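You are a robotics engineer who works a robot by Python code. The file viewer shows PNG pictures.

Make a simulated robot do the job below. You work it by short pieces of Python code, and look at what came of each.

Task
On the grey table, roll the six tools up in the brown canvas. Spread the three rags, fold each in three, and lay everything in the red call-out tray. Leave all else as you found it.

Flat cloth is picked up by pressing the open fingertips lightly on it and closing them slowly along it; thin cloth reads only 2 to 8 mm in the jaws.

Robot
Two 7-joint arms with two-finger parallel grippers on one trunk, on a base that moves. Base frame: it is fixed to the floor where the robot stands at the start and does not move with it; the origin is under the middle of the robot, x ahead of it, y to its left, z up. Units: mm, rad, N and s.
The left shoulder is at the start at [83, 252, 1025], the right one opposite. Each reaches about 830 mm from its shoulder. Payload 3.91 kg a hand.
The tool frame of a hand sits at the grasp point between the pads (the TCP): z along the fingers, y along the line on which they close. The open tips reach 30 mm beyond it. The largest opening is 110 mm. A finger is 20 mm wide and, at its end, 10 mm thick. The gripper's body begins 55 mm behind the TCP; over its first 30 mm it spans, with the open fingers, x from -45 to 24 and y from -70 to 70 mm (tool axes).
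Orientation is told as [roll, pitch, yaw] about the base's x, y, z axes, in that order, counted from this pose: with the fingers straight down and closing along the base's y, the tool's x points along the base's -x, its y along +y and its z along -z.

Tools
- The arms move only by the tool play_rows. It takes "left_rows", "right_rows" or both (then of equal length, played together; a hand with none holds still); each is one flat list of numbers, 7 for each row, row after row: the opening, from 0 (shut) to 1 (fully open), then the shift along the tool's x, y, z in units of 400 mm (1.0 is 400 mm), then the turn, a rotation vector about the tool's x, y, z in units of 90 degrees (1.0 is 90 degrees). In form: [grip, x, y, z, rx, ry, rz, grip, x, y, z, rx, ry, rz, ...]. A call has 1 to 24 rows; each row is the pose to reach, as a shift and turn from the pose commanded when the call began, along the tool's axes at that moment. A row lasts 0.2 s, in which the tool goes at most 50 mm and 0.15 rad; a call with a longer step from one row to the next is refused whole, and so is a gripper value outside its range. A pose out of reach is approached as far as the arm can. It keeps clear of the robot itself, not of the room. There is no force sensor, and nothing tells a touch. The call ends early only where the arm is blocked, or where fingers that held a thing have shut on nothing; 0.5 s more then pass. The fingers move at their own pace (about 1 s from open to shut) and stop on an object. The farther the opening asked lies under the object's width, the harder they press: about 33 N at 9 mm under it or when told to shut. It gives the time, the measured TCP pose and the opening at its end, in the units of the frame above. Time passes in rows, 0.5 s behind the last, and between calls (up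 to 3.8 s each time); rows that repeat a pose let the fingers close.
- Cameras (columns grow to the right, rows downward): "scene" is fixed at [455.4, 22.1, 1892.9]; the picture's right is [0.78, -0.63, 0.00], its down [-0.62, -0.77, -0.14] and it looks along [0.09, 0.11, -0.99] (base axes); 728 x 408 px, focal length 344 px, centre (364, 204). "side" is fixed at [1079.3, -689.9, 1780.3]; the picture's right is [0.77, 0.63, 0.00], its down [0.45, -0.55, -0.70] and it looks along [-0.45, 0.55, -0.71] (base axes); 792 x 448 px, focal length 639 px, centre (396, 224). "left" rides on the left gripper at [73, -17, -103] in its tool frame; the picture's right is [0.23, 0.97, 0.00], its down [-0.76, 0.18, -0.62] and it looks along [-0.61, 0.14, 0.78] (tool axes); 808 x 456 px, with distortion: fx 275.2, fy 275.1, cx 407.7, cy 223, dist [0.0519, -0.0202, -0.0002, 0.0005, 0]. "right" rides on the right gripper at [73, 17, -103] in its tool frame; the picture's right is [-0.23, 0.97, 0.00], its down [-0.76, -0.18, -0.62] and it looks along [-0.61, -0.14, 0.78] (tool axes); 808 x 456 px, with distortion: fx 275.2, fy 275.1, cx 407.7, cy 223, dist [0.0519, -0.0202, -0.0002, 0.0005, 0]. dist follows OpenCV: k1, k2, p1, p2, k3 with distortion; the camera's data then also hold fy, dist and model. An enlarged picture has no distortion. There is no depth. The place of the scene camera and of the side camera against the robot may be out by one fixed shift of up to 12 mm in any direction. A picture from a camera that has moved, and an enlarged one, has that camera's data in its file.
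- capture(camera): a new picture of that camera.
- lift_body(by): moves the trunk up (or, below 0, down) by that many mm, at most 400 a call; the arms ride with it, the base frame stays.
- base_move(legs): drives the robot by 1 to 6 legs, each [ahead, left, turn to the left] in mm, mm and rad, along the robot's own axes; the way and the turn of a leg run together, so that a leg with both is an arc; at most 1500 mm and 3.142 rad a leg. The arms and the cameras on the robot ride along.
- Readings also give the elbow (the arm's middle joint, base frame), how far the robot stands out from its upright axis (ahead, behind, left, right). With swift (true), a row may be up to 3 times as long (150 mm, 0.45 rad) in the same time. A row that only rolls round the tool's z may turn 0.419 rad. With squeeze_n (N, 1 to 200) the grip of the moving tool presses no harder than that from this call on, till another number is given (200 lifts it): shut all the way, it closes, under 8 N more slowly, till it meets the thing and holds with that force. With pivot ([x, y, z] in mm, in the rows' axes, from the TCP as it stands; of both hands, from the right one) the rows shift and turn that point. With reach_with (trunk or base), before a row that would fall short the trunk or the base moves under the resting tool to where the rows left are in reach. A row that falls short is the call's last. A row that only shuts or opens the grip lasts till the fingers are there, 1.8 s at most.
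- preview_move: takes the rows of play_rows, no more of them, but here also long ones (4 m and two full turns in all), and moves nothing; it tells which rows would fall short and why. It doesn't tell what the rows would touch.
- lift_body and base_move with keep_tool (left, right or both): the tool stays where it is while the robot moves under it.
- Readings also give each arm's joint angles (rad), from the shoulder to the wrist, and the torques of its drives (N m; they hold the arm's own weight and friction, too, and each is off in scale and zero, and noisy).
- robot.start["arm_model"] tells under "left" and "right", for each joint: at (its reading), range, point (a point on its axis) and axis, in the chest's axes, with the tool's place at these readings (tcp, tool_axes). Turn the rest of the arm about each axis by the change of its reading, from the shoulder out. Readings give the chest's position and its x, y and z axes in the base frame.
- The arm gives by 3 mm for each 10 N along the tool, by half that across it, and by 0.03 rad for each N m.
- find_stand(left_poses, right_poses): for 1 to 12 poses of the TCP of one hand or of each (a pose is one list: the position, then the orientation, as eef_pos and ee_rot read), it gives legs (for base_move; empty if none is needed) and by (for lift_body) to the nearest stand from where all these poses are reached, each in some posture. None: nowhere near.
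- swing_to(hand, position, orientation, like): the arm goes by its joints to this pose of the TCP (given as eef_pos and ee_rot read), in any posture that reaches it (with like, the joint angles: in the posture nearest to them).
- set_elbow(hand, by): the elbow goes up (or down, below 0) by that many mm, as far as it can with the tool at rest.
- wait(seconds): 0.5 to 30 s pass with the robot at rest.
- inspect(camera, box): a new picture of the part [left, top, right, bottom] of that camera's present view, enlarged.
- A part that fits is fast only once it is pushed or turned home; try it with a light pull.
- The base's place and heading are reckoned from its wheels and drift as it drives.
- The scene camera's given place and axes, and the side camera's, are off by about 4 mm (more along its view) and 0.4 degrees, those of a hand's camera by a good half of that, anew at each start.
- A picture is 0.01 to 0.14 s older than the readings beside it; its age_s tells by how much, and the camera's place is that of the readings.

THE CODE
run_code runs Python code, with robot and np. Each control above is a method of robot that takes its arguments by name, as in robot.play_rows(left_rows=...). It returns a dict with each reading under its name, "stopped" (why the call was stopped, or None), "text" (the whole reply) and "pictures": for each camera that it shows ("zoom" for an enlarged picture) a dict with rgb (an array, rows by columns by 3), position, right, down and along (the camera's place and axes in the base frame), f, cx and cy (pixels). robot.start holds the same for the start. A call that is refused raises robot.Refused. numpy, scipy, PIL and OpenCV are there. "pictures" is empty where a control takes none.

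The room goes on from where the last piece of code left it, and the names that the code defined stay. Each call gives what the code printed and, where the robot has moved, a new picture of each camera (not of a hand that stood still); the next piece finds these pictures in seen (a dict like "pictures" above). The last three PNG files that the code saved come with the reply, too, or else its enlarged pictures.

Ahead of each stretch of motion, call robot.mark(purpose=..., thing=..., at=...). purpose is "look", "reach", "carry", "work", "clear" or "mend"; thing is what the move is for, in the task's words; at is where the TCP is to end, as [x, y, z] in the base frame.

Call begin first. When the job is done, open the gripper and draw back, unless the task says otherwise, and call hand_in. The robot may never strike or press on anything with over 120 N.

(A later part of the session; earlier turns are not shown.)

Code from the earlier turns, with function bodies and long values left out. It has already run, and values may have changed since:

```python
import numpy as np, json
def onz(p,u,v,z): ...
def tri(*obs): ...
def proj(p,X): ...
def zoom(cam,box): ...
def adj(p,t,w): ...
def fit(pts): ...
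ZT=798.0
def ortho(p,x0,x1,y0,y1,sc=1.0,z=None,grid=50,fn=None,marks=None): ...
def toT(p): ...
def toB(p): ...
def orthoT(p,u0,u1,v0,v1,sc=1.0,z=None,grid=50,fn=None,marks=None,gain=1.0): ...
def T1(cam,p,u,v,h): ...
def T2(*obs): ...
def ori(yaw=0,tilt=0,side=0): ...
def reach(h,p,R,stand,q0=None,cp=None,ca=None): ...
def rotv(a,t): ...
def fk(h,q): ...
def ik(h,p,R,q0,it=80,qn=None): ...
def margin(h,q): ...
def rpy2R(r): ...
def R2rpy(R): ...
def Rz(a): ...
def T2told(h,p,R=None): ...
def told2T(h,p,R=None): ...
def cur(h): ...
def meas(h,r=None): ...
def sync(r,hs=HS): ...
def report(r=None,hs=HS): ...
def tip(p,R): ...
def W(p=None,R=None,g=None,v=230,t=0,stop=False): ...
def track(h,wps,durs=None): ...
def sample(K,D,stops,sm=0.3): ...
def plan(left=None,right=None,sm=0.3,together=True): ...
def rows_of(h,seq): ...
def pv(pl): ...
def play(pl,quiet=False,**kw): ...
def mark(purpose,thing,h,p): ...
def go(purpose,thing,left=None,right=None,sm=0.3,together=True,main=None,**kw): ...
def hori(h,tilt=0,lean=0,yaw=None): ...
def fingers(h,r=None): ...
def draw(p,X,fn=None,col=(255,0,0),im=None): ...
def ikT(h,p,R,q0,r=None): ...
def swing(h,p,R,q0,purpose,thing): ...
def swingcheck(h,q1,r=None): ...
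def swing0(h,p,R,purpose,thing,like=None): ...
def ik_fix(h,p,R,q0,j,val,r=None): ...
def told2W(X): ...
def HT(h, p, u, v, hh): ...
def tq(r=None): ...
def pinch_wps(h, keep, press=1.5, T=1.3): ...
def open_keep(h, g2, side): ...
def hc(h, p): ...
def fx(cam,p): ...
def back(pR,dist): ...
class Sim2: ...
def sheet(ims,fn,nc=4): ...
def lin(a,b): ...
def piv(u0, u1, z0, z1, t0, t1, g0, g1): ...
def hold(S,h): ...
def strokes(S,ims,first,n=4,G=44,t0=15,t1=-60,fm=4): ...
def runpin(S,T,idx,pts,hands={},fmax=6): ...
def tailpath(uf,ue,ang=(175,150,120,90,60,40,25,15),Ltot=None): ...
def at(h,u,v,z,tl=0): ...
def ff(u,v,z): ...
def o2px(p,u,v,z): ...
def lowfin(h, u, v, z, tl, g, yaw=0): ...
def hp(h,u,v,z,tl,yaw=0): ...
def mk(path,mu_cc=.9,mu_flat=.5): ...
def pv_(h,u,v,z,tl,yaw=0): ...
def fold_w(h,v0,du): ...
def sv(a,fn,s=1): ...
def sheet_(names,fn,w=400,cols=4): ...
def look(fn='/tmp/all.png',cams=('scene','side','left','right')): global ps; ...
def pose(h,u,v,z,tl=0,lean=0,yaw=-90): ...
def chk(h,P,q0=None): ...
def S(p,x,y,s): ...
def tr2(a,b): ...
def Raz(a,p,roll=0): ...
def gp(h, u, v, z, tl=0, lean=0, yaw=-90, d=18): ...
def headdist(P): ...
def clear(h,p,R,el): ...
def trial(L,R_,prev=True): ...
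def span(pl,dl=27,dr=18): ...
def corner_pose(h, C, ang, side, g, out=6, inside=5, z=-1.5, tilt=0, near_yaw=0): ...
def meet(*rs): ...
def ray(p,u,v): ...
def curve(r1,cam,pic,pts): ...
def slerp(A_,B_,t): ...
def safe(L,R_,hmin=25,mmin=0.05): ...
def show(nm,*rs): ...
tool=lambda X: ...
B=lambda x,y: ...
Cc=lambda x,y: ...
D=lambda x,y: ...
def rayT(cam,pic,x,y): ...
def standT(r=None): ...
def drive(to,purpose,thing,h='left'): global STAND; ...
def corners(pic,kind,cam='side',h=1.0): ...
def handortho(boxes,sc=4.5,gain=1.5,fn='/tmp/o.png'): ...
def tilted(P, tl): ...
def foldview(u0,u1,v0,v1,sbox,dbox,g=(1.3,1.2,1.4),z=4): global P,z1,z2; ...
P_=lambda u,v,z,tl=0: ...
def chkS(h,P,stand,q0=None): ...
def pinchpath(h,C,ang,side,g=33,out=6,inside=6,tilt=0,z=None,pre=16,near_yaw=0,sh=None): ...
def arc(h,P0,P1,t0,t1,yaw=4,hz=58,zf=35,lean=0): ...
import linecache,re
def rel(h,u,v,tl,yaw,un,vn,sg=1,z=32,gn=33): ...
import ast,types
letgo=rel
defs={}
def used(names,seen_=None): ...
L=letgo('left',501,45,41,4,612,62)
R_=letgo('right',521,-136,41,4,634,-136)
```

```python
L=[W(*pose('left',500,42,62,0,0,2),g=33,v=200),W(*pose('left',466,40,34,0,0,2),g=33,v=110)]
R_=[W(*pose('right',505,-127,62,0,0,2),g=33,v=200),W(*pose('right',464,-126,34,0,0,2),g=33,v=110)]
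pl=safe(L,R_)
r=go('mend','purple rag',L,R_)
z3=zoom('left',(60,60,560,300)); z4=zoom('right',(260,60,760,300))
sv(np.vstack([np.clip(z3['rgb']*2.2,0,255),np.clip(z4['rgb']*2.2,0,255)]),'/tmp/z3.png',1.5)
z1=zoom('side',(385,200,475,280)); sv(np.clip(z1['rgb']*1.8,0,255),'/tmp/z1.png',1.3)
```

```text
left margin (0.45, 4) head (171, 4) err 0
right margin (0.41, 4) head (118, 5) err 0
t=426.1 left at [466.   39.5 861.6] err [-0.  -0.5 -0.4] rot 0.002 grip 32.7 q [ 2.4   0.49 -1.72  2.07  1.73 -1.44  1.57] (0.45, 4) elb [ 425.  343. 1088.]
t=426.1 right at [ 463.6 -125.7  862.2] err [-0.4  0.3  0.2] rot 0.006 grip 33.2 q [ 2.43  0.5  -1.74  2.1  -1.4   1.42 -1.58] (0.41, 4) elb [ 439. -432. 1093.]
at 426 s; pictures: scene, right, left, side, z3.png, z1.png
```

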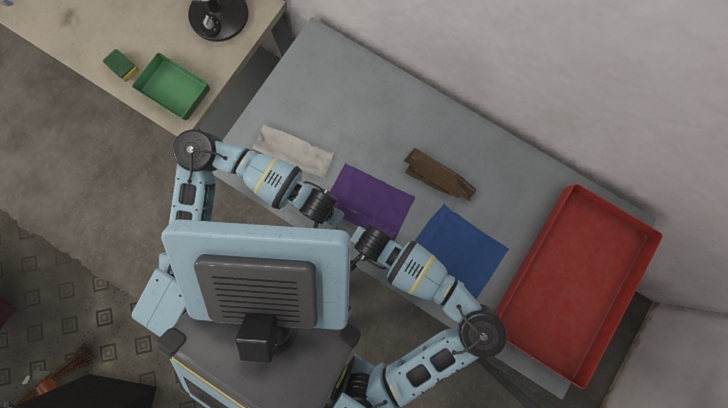

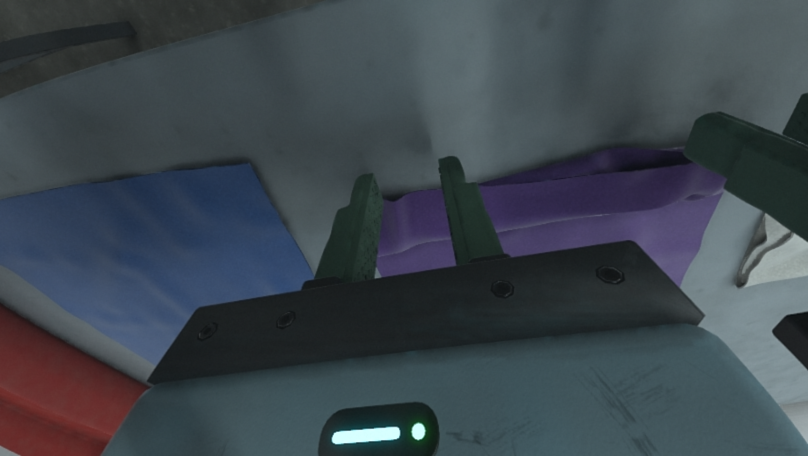

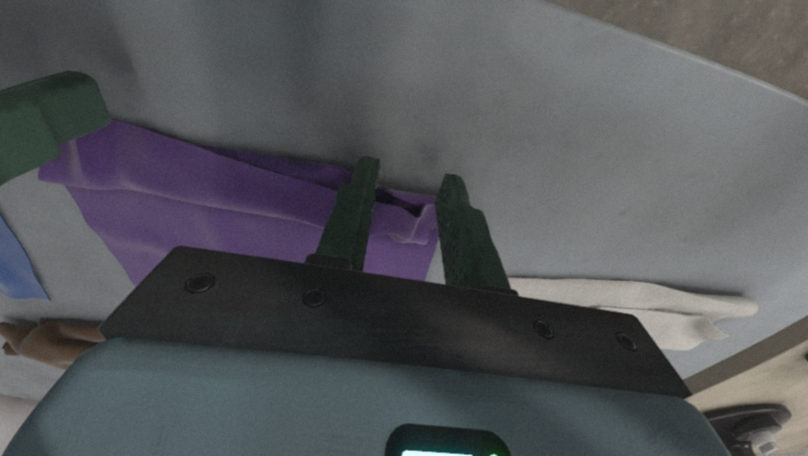

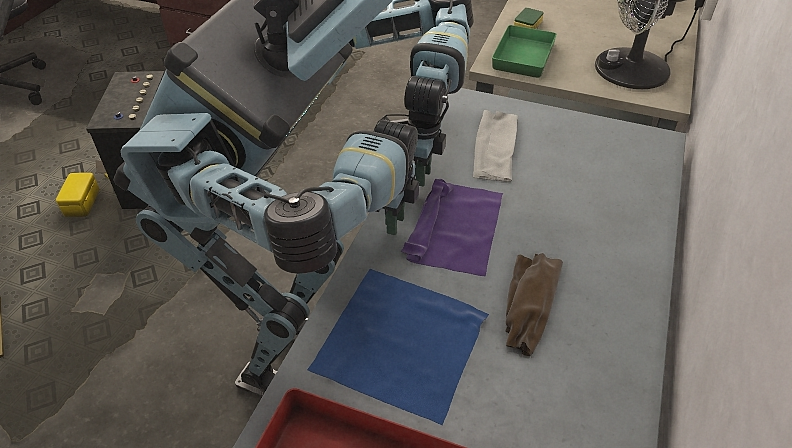

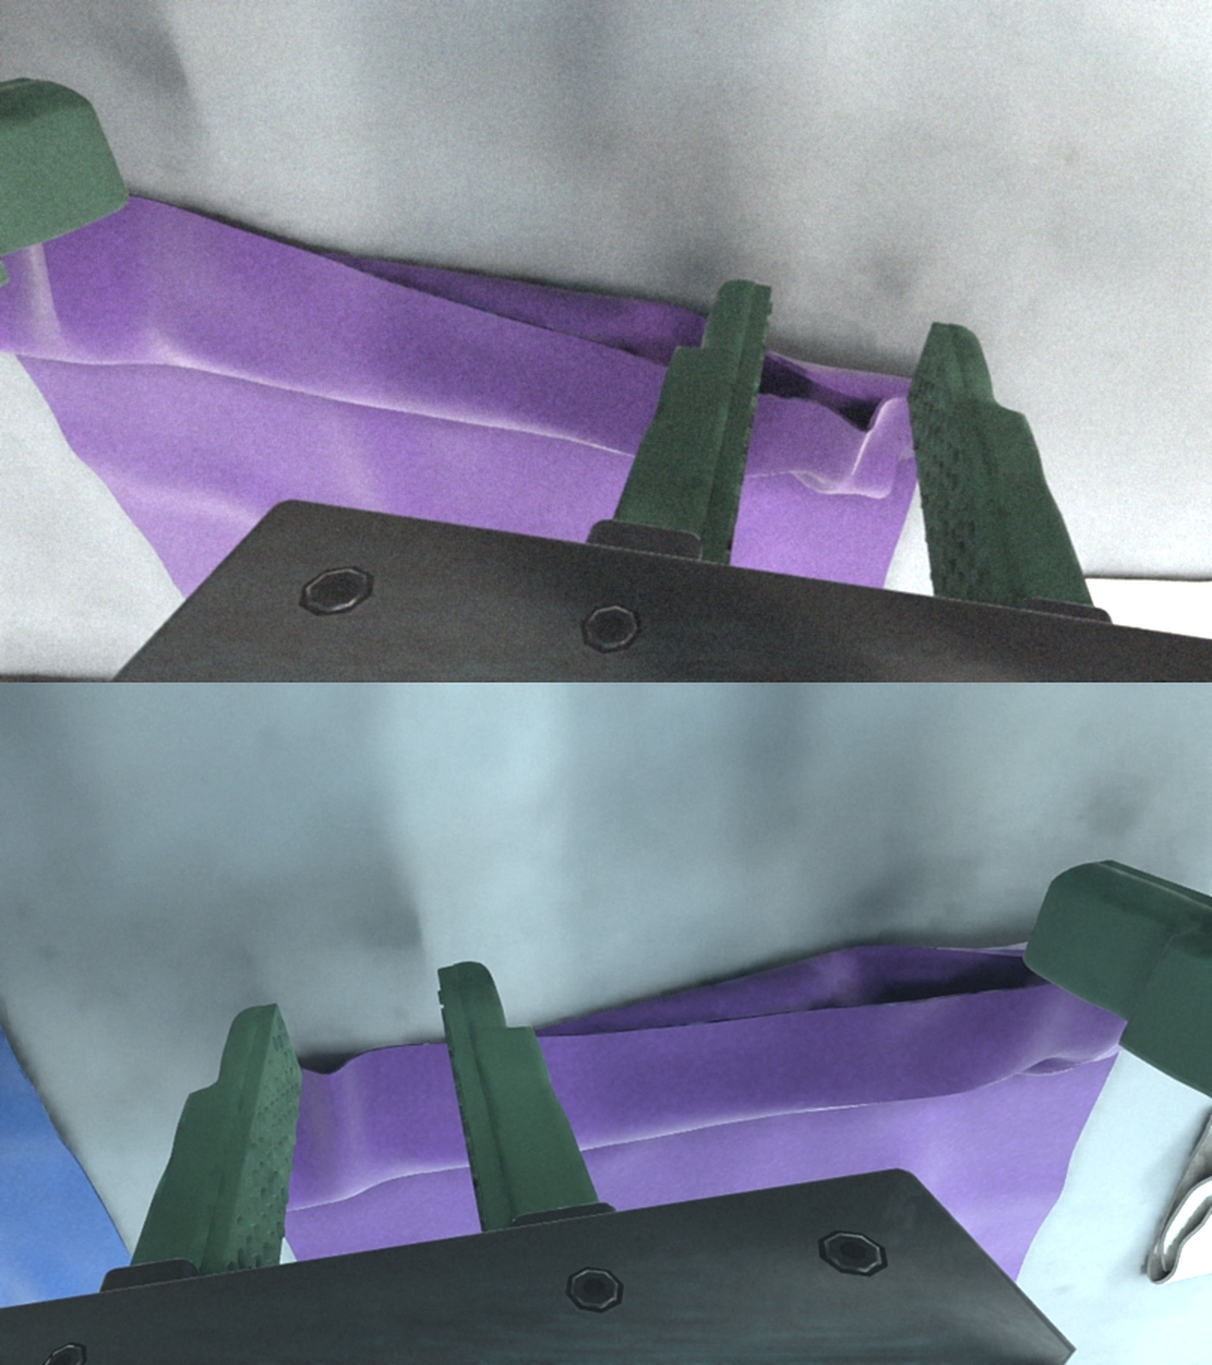

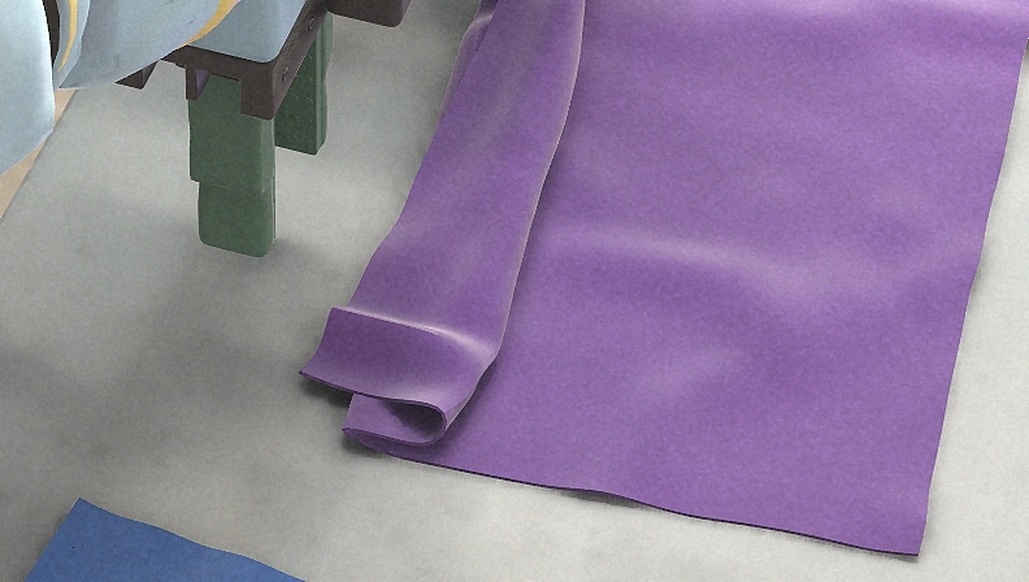

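```python
z2=zoom('scene',(315,175,405,255)); sv(np.clip(z2['rgb']*2,0,255),'/tmp/z2.png',1.5)
eL=[(128,194),(220,225),(320,257),(440,298),(560,334),(665,366),(765,395),(820,402),(865,430),(882,400),(905,398)]
eR=[(300,1068),(332,1073),(360,1051),(440,1044),(540,1036),(700,1022),(860,1006),(1030,988)]
for x,y in eR:
    a=rayT('right',z4,x/1.5,(y-684)/1.5); best=None
    for t in np.linspace(0,len(eL)-1,300):
        b=rayT('left',z3,np.interp(t,range(len(eL)),[p[0] for p in eL])/1.5,np.interp(t,range(len(eL)),[p[1] for p in eL])/1.5)
        X,e_=meet(a,b)
        if 0<X[2]-ZT<45 and (best is None or e_<best[1]): best=(X,e_)
    print(x,y,None if best is None else ((best[0]-[0,0,ZT]).round(),round(best[1],1)), HT('right',z4,x/1.5,(y-684)/1.5,10).round(), HT('right',z4,x/1.5,(y-684)/1.5,20).round())
for x,y in eL: print(x,y,HT('left',z3,x/1.5,y/1.5,10).round(), HT('left',z3,x/1.5,y/1.5,20).round())
```

```text
300 1068 None [ 489. -149.  808.] [ 483. -146.  818.]
332 1073 None [ 493. -140.  808.] [ 486. -139.  818.]
360 1051 None [ 487. -131.  808.] [ 481. -130.  818.]
440 1044 (array([ 495., -110.,    0.]), np.float64(0.2)) [ 489. -110.  808.] [ 483. -110.  818.]
540 1036 (array([498., -82.,   0.]), np.float64(0.0)) [492. -84. 808.] [486. -85. 818.]
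700 1022 (array([492., -45.,  16.]), np.float64(0.0)) [496. -42. 808.] [489. -47. 818.]
860 1006 (array([489., -12.,  25.]), np.float64(0.0)) [499.  -2. 808.] [493.  -9. 818.]
1030 988 (array([486.,  16.,  34.]), np.float64(0.0)) [503.  39. 808.] [495.  30. 818.]
128 194 [ 486. -123.  808.] [ 480. -114.  818.]
220 225 [ 489. -105.  808.] [483. -97. 818.]
320 257 [491. -84. 808.] [485. -77. 818.]
440 298 [495. -57. 808.] [489. -52. 818.]
560 334 [498. -28. 808.] [491. -25. 818.]
665 366 [501.  -0. 808.] [494.   1. 818.]
765 395 [503.  27. 808.] [496.  27. 818.]
820 402 [501.  43. 808.] [494.  41. 818.]
865 430 [508.  58. 808.] [500.  55. 818.]
882 400 [496.  59. 808.] [490.  57. 818.]
905 398 [494.  65. 808.] [488.  62. 818.]
at 426 s; pictures: z2.png
```

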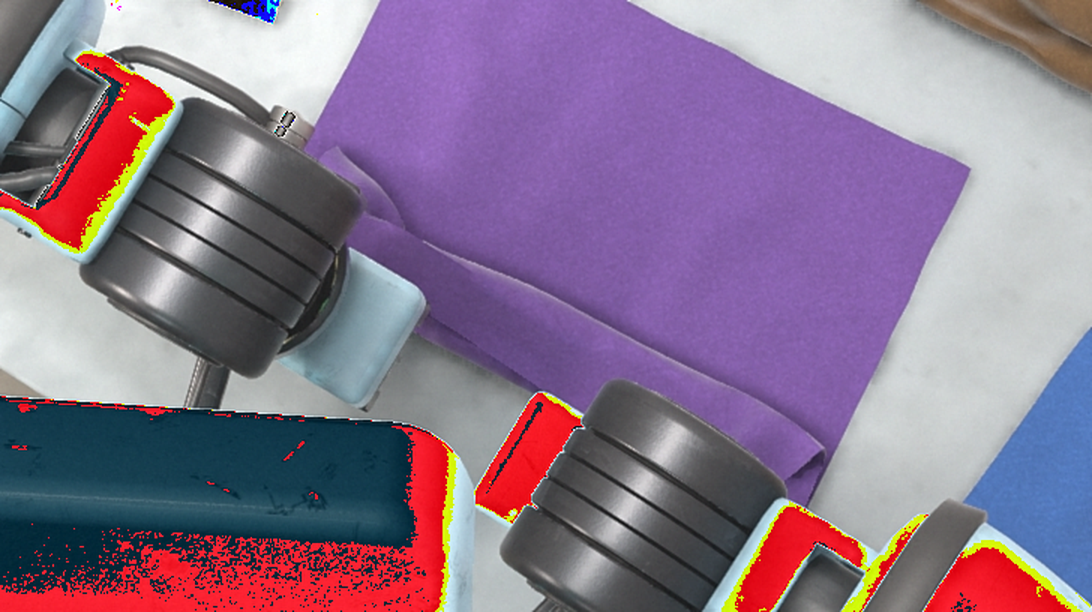

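```python
L=[W(*pose('left',471,40,15,0,0,3),g=33,v=70),W(*pose('left',500,42,12,0,0,3),g=33,v=60),W(*pose('left',538,47,8,0,0,3),g=33,v=60)]
R_=[W(*pose('right',469,-126,7,0,0,3),g=33,v=70),W(*pose('right',500,-125,6.5,0,0,3),g=33,v=60),W(*pose('right',545,-124,6.5,0,0,3),g=33,v=60)]
pl=safe(L,R_)
r=go('mend','purple rag',L,R_)
foldview(420,680,-210,130,(305,150,425,270),(380,150,520,290),g=(1.8,1.8,2.0))
```

```text
left margin (0.45, 4) head (177, 4) err 0
right margin (0.41, 4) head (120, 5) err 0
t=428.6 left at [537.8  46.9 835.5] err [-0.2 -0.1 -0.5] rot 0.002 grip 32.7 q [ 2.33  0.46 -1.76  1.82  1.68 -1.42  1.37] (0.59, 6) elb [ 433.  335. 1068.]
t=428.6 right at [ 544.8 -123.1  834.7] err [-0.2  0.9  0.2] rot 0.003 grip 33.2 q [ 2.36  0.44 -1.78  1.81 -1.44  1.4  -1.83] (0.6, 6) elb [ 450. -413. 1071.]
at 429 s; pictures: scene, right, left, side, o.png, z1.png
```

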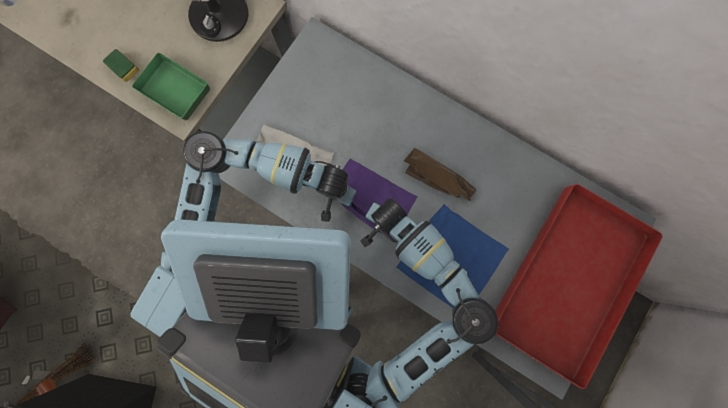

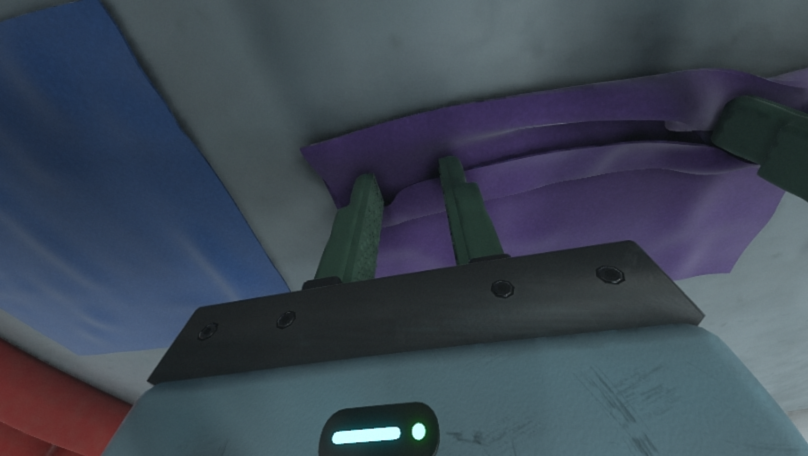

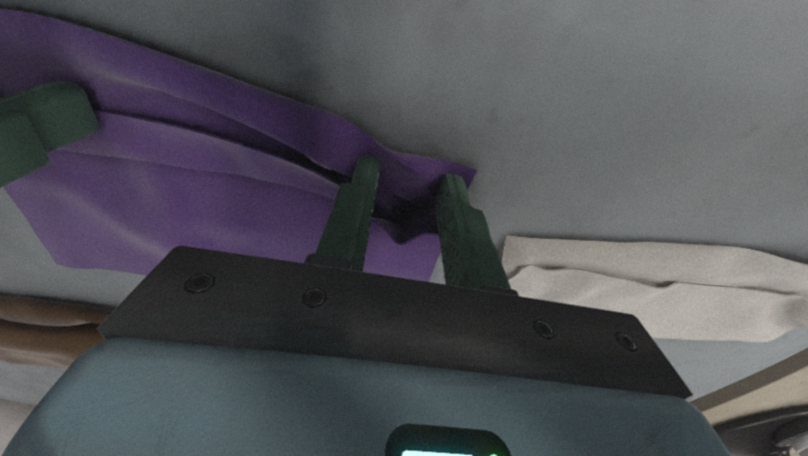

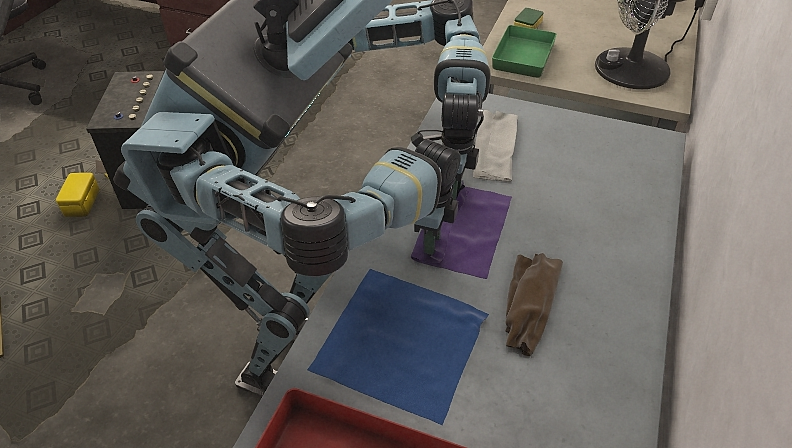

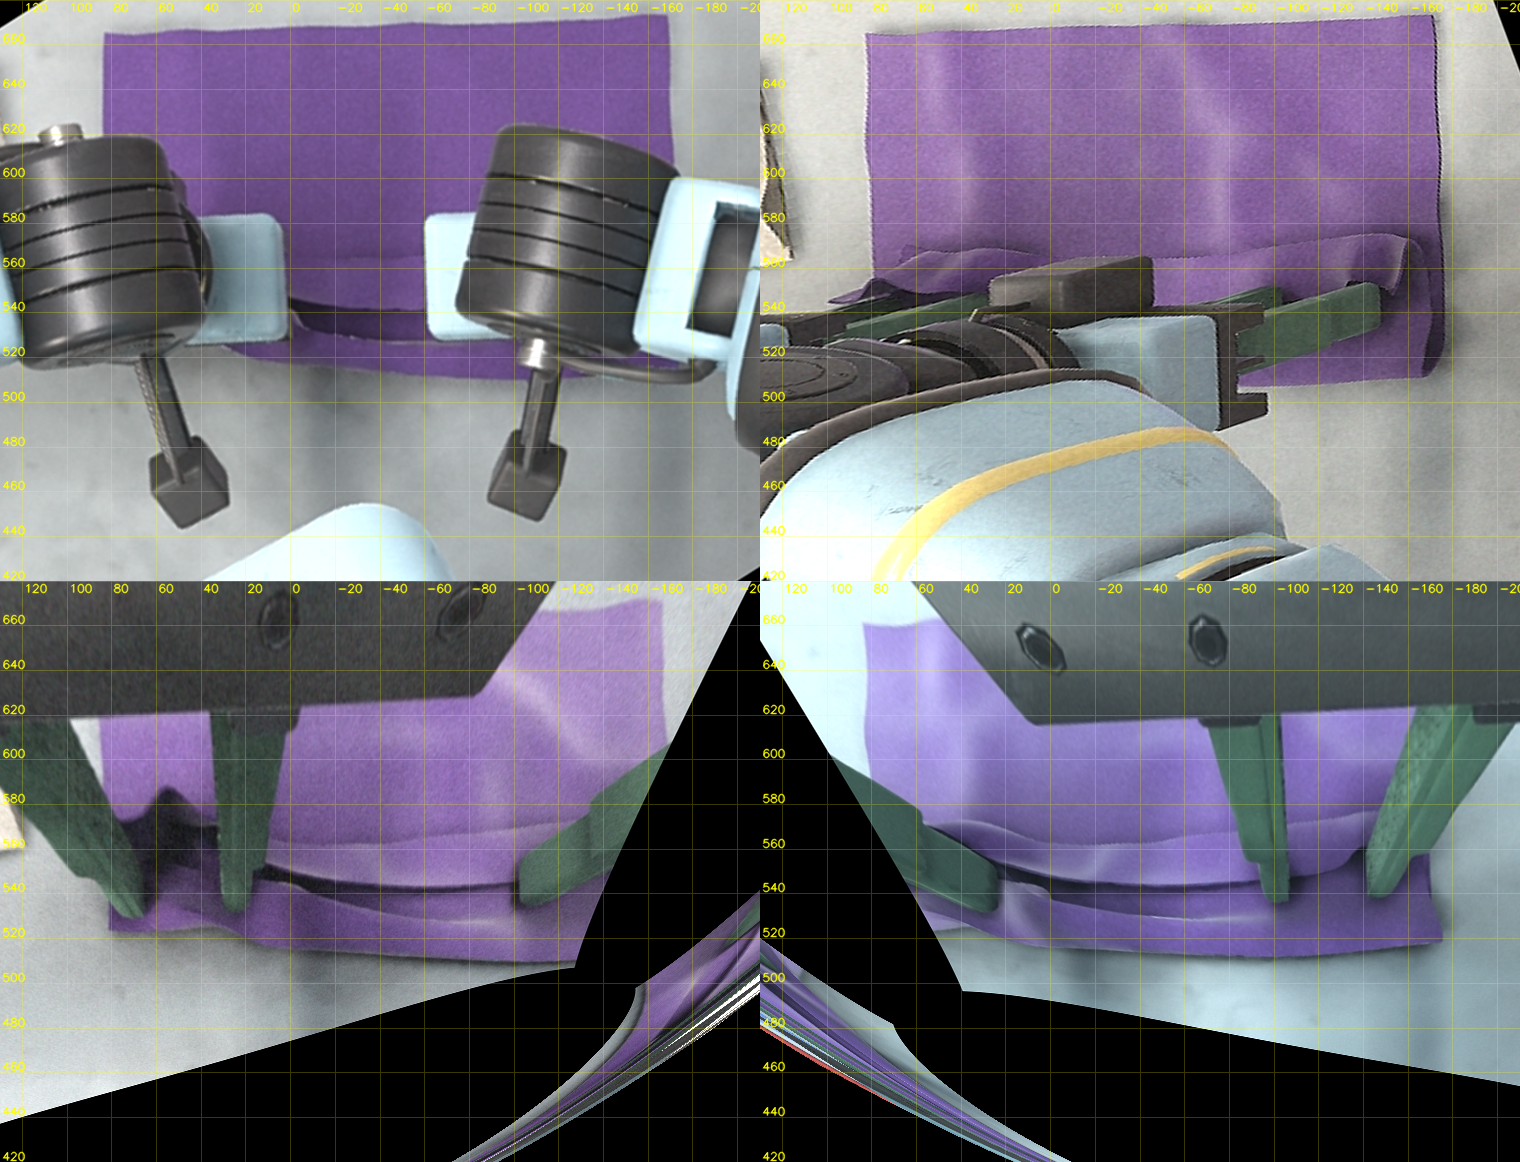

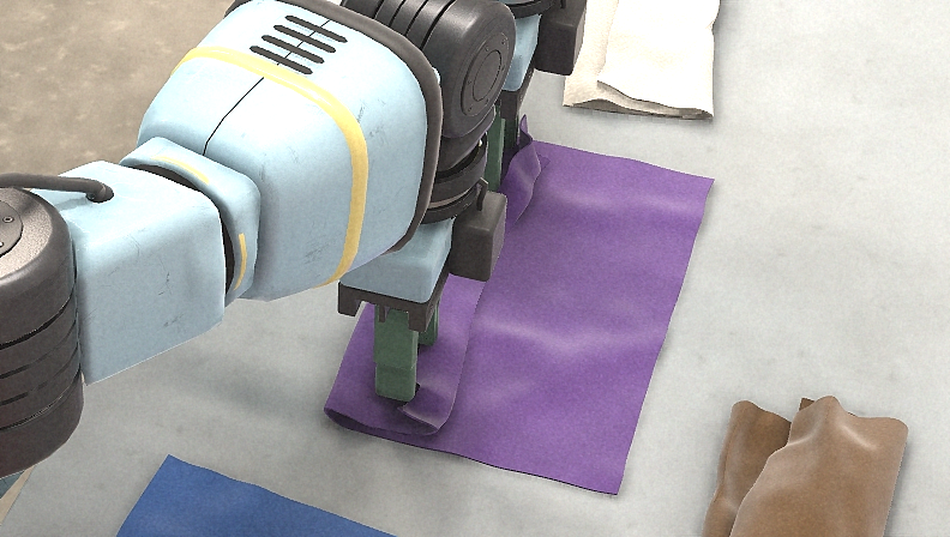

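```python
L=[W(*pose('left',570,50,7,0,0,2),g=33,v=70),W(*pose('left',606,55,7,0,0,2),g=33,v=70),W(*pose('left',622,57,26,0,0,2),g=33,v=90),W(*pose('left',625,60,66,0,0,2),g=33,v=120)]
R_=[W(*pose('right',572,-127,5.5,0,0,2),g=33,v=70),W(*pose('right',604,-132,5,0,0,2),g=33,v=70),W(*pose('right',620,-134,24,0,0,2),g=33,v=90),W(*pose('right',630,-138,66,0,0,2),g=33,v=120)]
pl=safe(L,R_)
r=go('mend','purple rag',L,R_)
foldview(460,720,-210,130,(305,150,425,270),(390,150,530,290),g=(1.8,1.8,2.0))
```

```text
left margin (0.44, 6) head (216, 7) err 0
right margin (0.45, 6) head (177, 5) err 0
t=431.1 left at [625.   59.7 893.8] err [ 0.  -0.3 -0.2] rot 0.002 grip 32.7 q [ 2.36  0.37 -1.69  1.43  1.75 -1.55  1.06] (0.46, 6) elb [ 440.  306. 1085.]
t=431.1 right at [ 630.2 -136.2  895.2] err [0.2 1.8 1.2] rot 0.003 grip 33.2 q [ 2.39  0.37 -1.71  1.44 -1.36  1.54 -2.11] (0.47, 6) elb [ 455. -390. 1089.]
at 431 s; pictures: scene, right, left, side, o.png, z1.png
```

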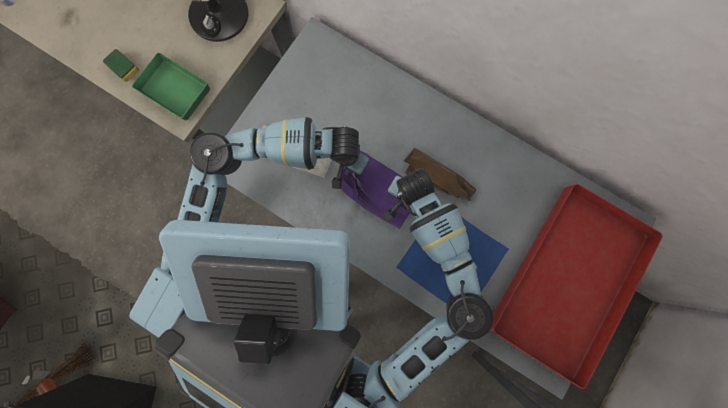

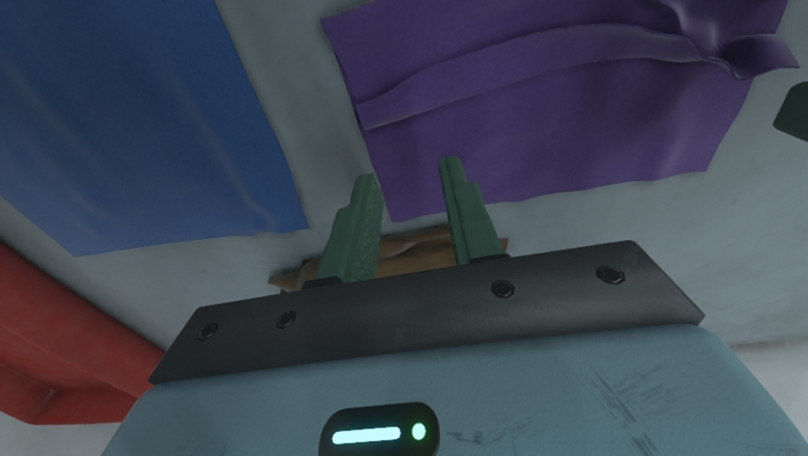

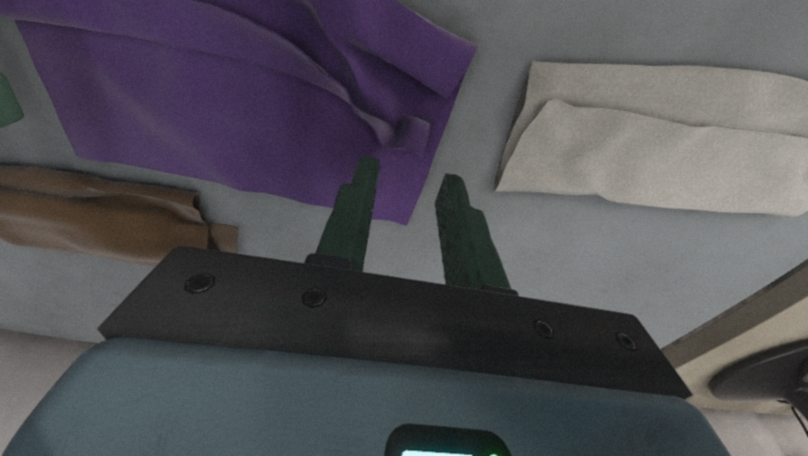

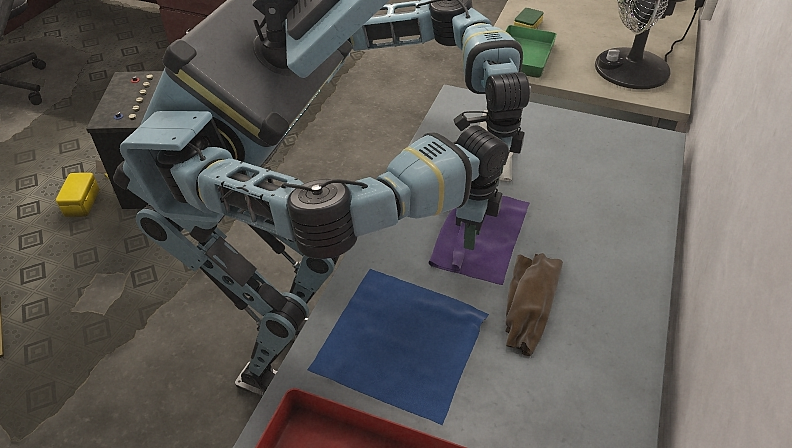

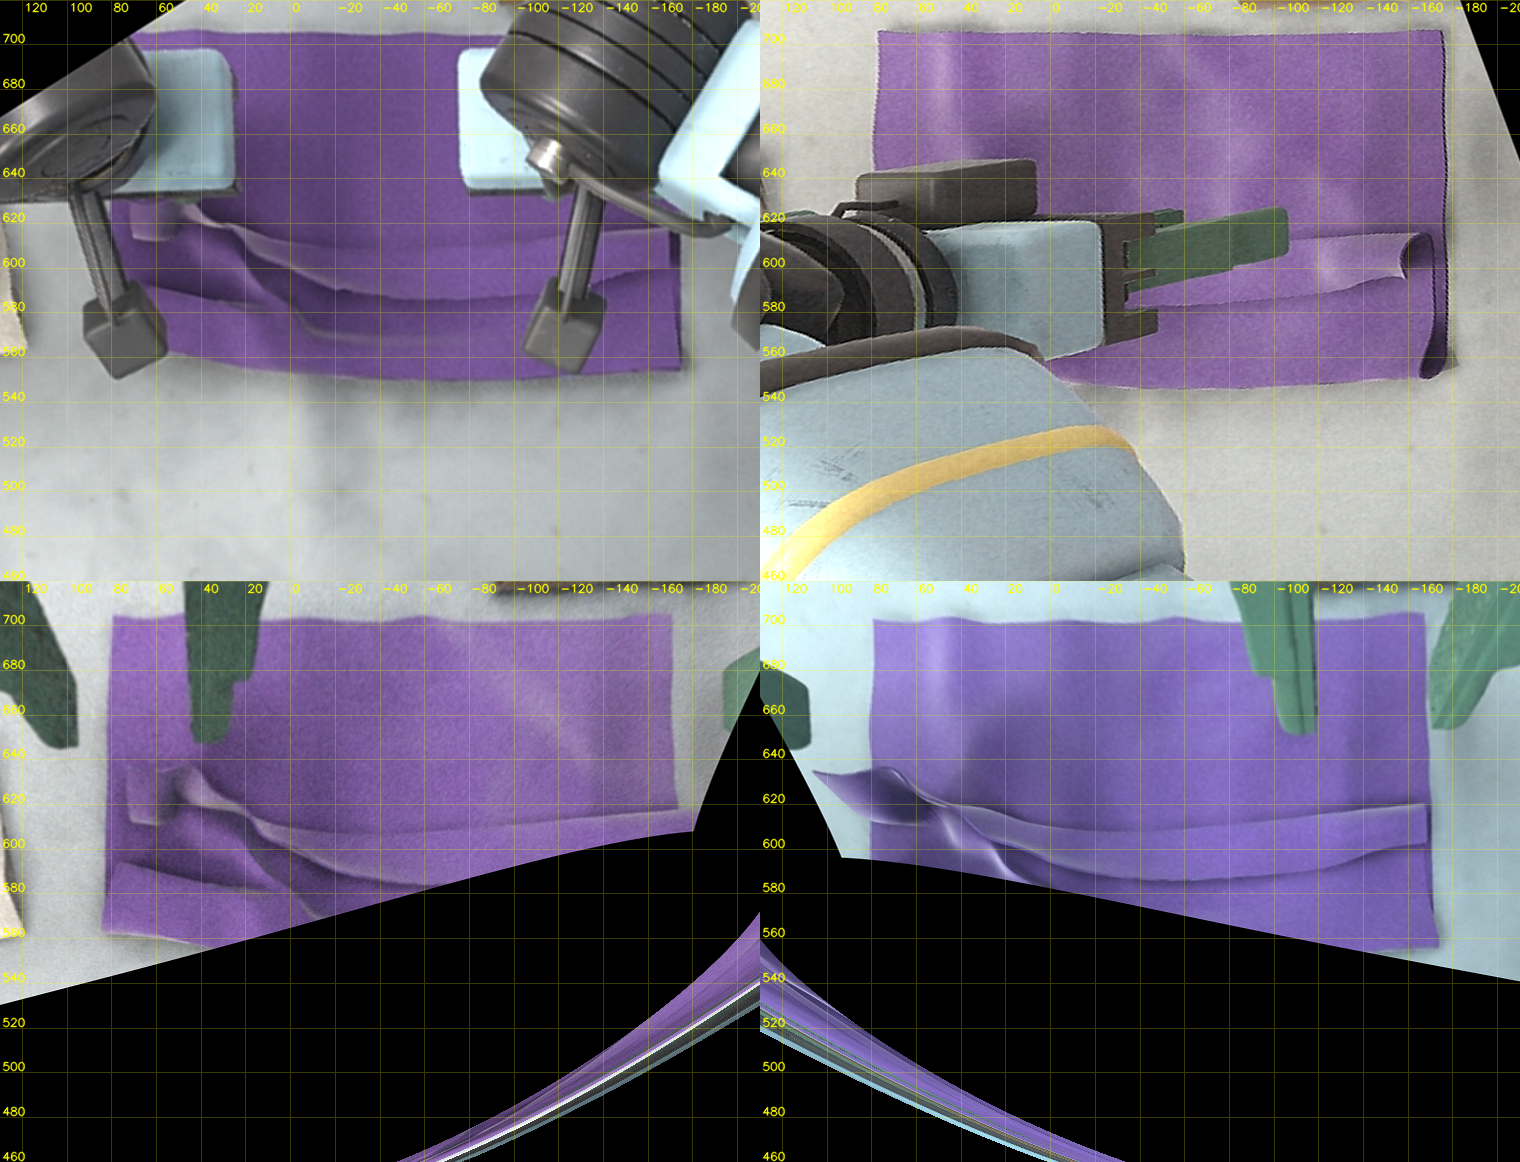

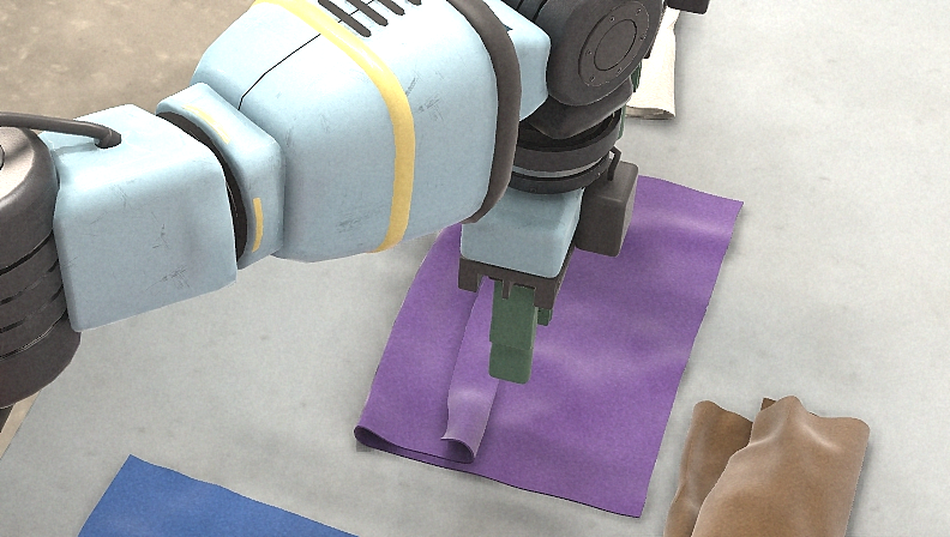

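```python
z3=zoom('left',(200,0,520,180)); z4=zoom('right',(520,0,808,162))
gg=lambda z,k: np.clip(z['rgb'].astype(float)*k,0,255)
sv(np.vstack([gg(z3,2.4),gg(z4,2.4)]),'/tmp/z3.png',1.5)
z2=zoom('scene',(322,155,412,235)); sv(gg(z2,1.8),'/tmp/z2.png',1.7)
z1=zoom('side',(420,230,500,290)); sv(gg(z1,1.8),'/tmp/z1.png',1.3)
```

```text
at 431 s; pictures: z3.png, z2.png, z1.png
```

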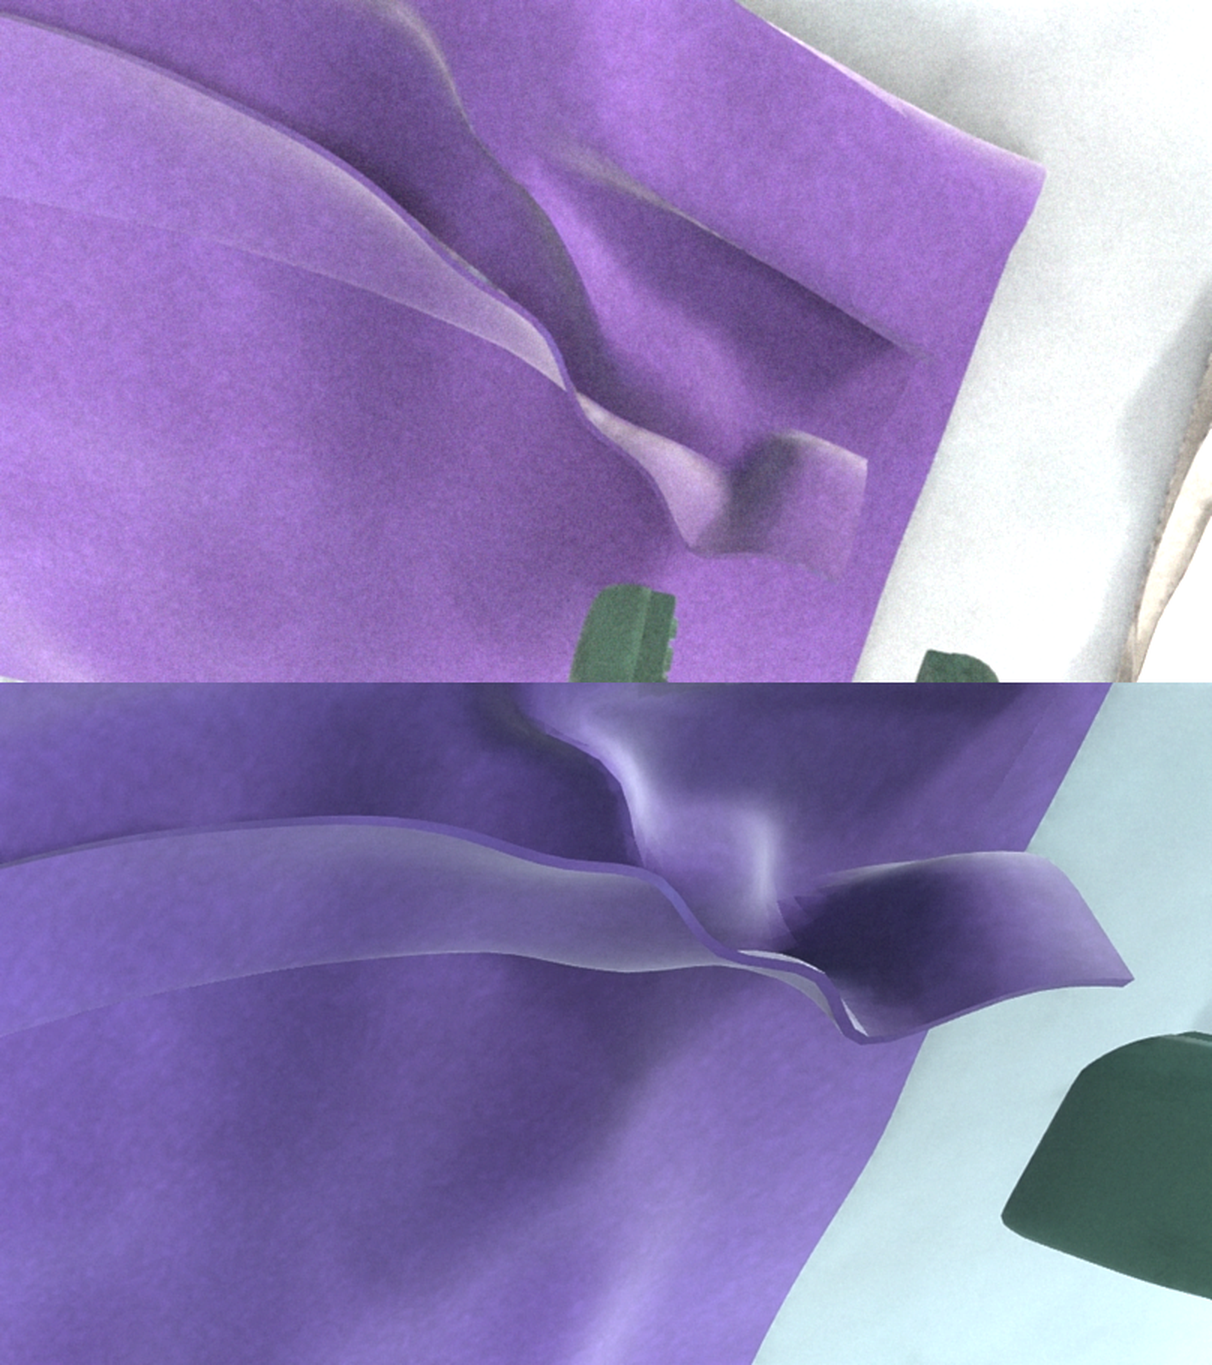

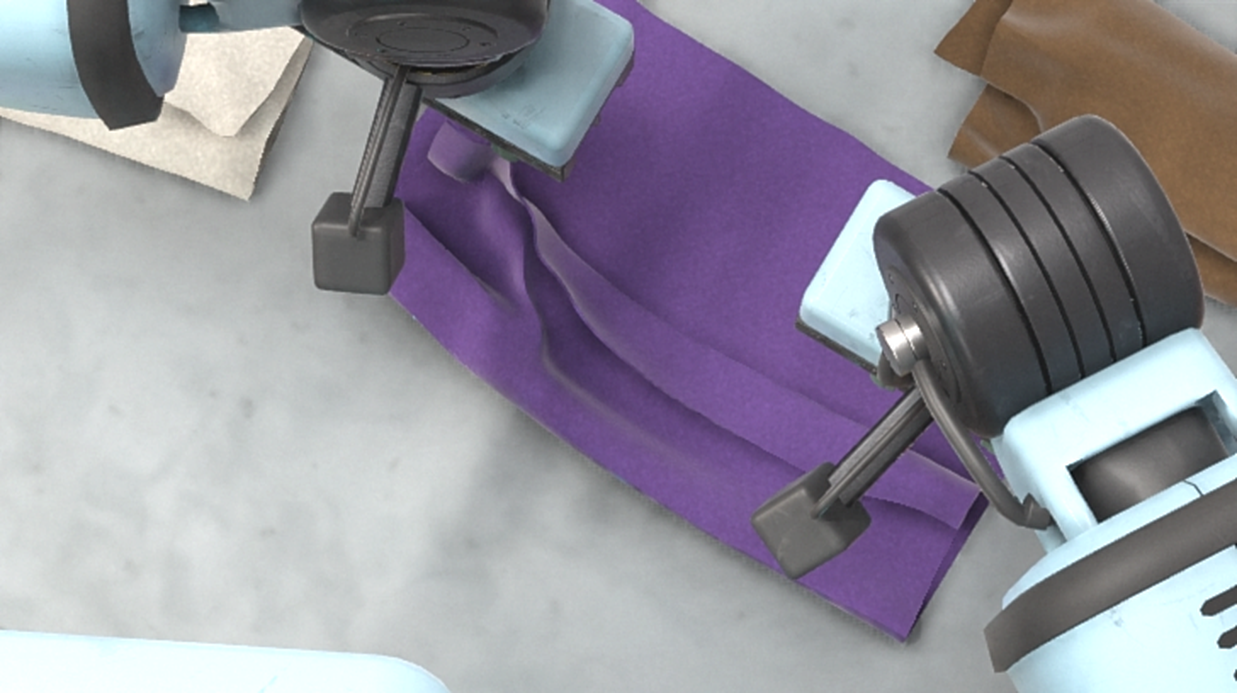

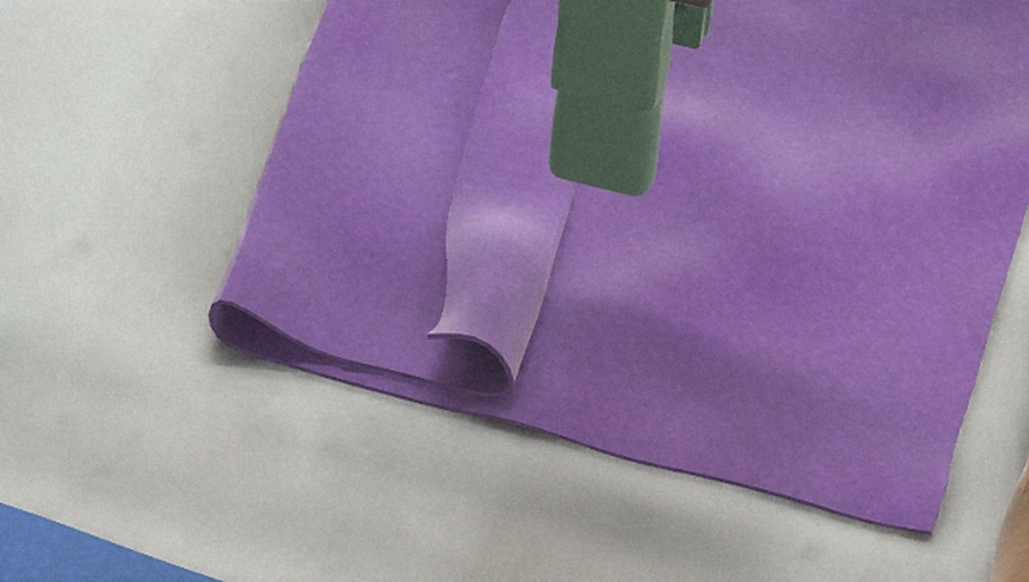

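```python
def pinstroke(h,u0,v0,g0,g1,ang=0,zn=None,tau=1.6,T=1.6,pre=None):
    # near finger's inner face stays at (u0,v0); the far finger travels along direction ang
    zn={'left':0.0,'right':-0.5}[h] if zn is None else zn
    e=np.array([np.cos(np.radians(ang)),np.sin(np.radians(ang))])
    Rr=Rz(np.radians(ang))@hori(h,-tau,0,-90)
    def P(g,dz=0,du=0):
        c=np.array([u0,v0])+e*(g/2+du); return tip([c[0],c[1],ZT+zn+dz+(g/2+5)*np.sin(np.radians(tau))],Rr),Rr
    return P
PL=pinstroke('left',577,50,12,84,6); PR=pinstroke('right',571,-147,12,80,-4)
L=[W(*PL(12,36,7),g=12,v=120),W(*PL(12,16,5),g=12,v=70),W(*PL(12),g=12,v=40,stop=True),W(*PL(86),g=86,t=1.8,stop=True),W(*PL(86,22),g=86,v=70),W(*PL(86,55),g=70,v=120)]
R_=[W(*PR(12,36,2),g=12,v=120),W(*PR(12,16,1),g=12,v=70),W(*PR(12),g=12,v=40,stop=True),W(*PR(78),g=78,t=1.8,stop=True),W(*PR(78,22),g=78,v=70),W(*PR(78,55),g=70,v=120)]
pl=safe(L,R_); print(len(pl['left']),[round(a[2]) for a in pl['left']])
r=go('mend','purple rag',L,R_)
foldview(460,720,-210,130,(305,150,425,270),(400,160,540,300),g=(1.8,1.8,2.0))
```

```text
left margin (0.45, 6) head (213, 7) err 0
right margin (0.46, 6) head (178, 5) err 0
33 [33, 29, 29, 26, 26, 22, 22, 19, 19, 19, 19, 12, 12, 12, 12, 12, 12, 20, 28, 35, 43, 51, 59, 67, 74, 82, 86, 86, 86, 86, 75, 70, 70]
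t=438.6 left at [618.8  54.3 884.1] err [-0.2 -0.1 -0.2] rot 0.003 grip 69.7 q [ 2.31  0.38 -1.65  1.48  1.68 -1.55 -0.39] (0.45, 6) elb [ 441.  310. 1072.]
t=438.6 right at [ 609.1 -148.4  884.7] err [-0.   1.2  1. ] rot 0.001 grip 69.7 q [ 2.46  0.43 -1.83  1.58 -1.33  1.43 -0.38] (0.51, 1) elb [ 444. -410. 1107.]
at 439 s; pictures: scene, right, left, side, o.png, z1.png
```

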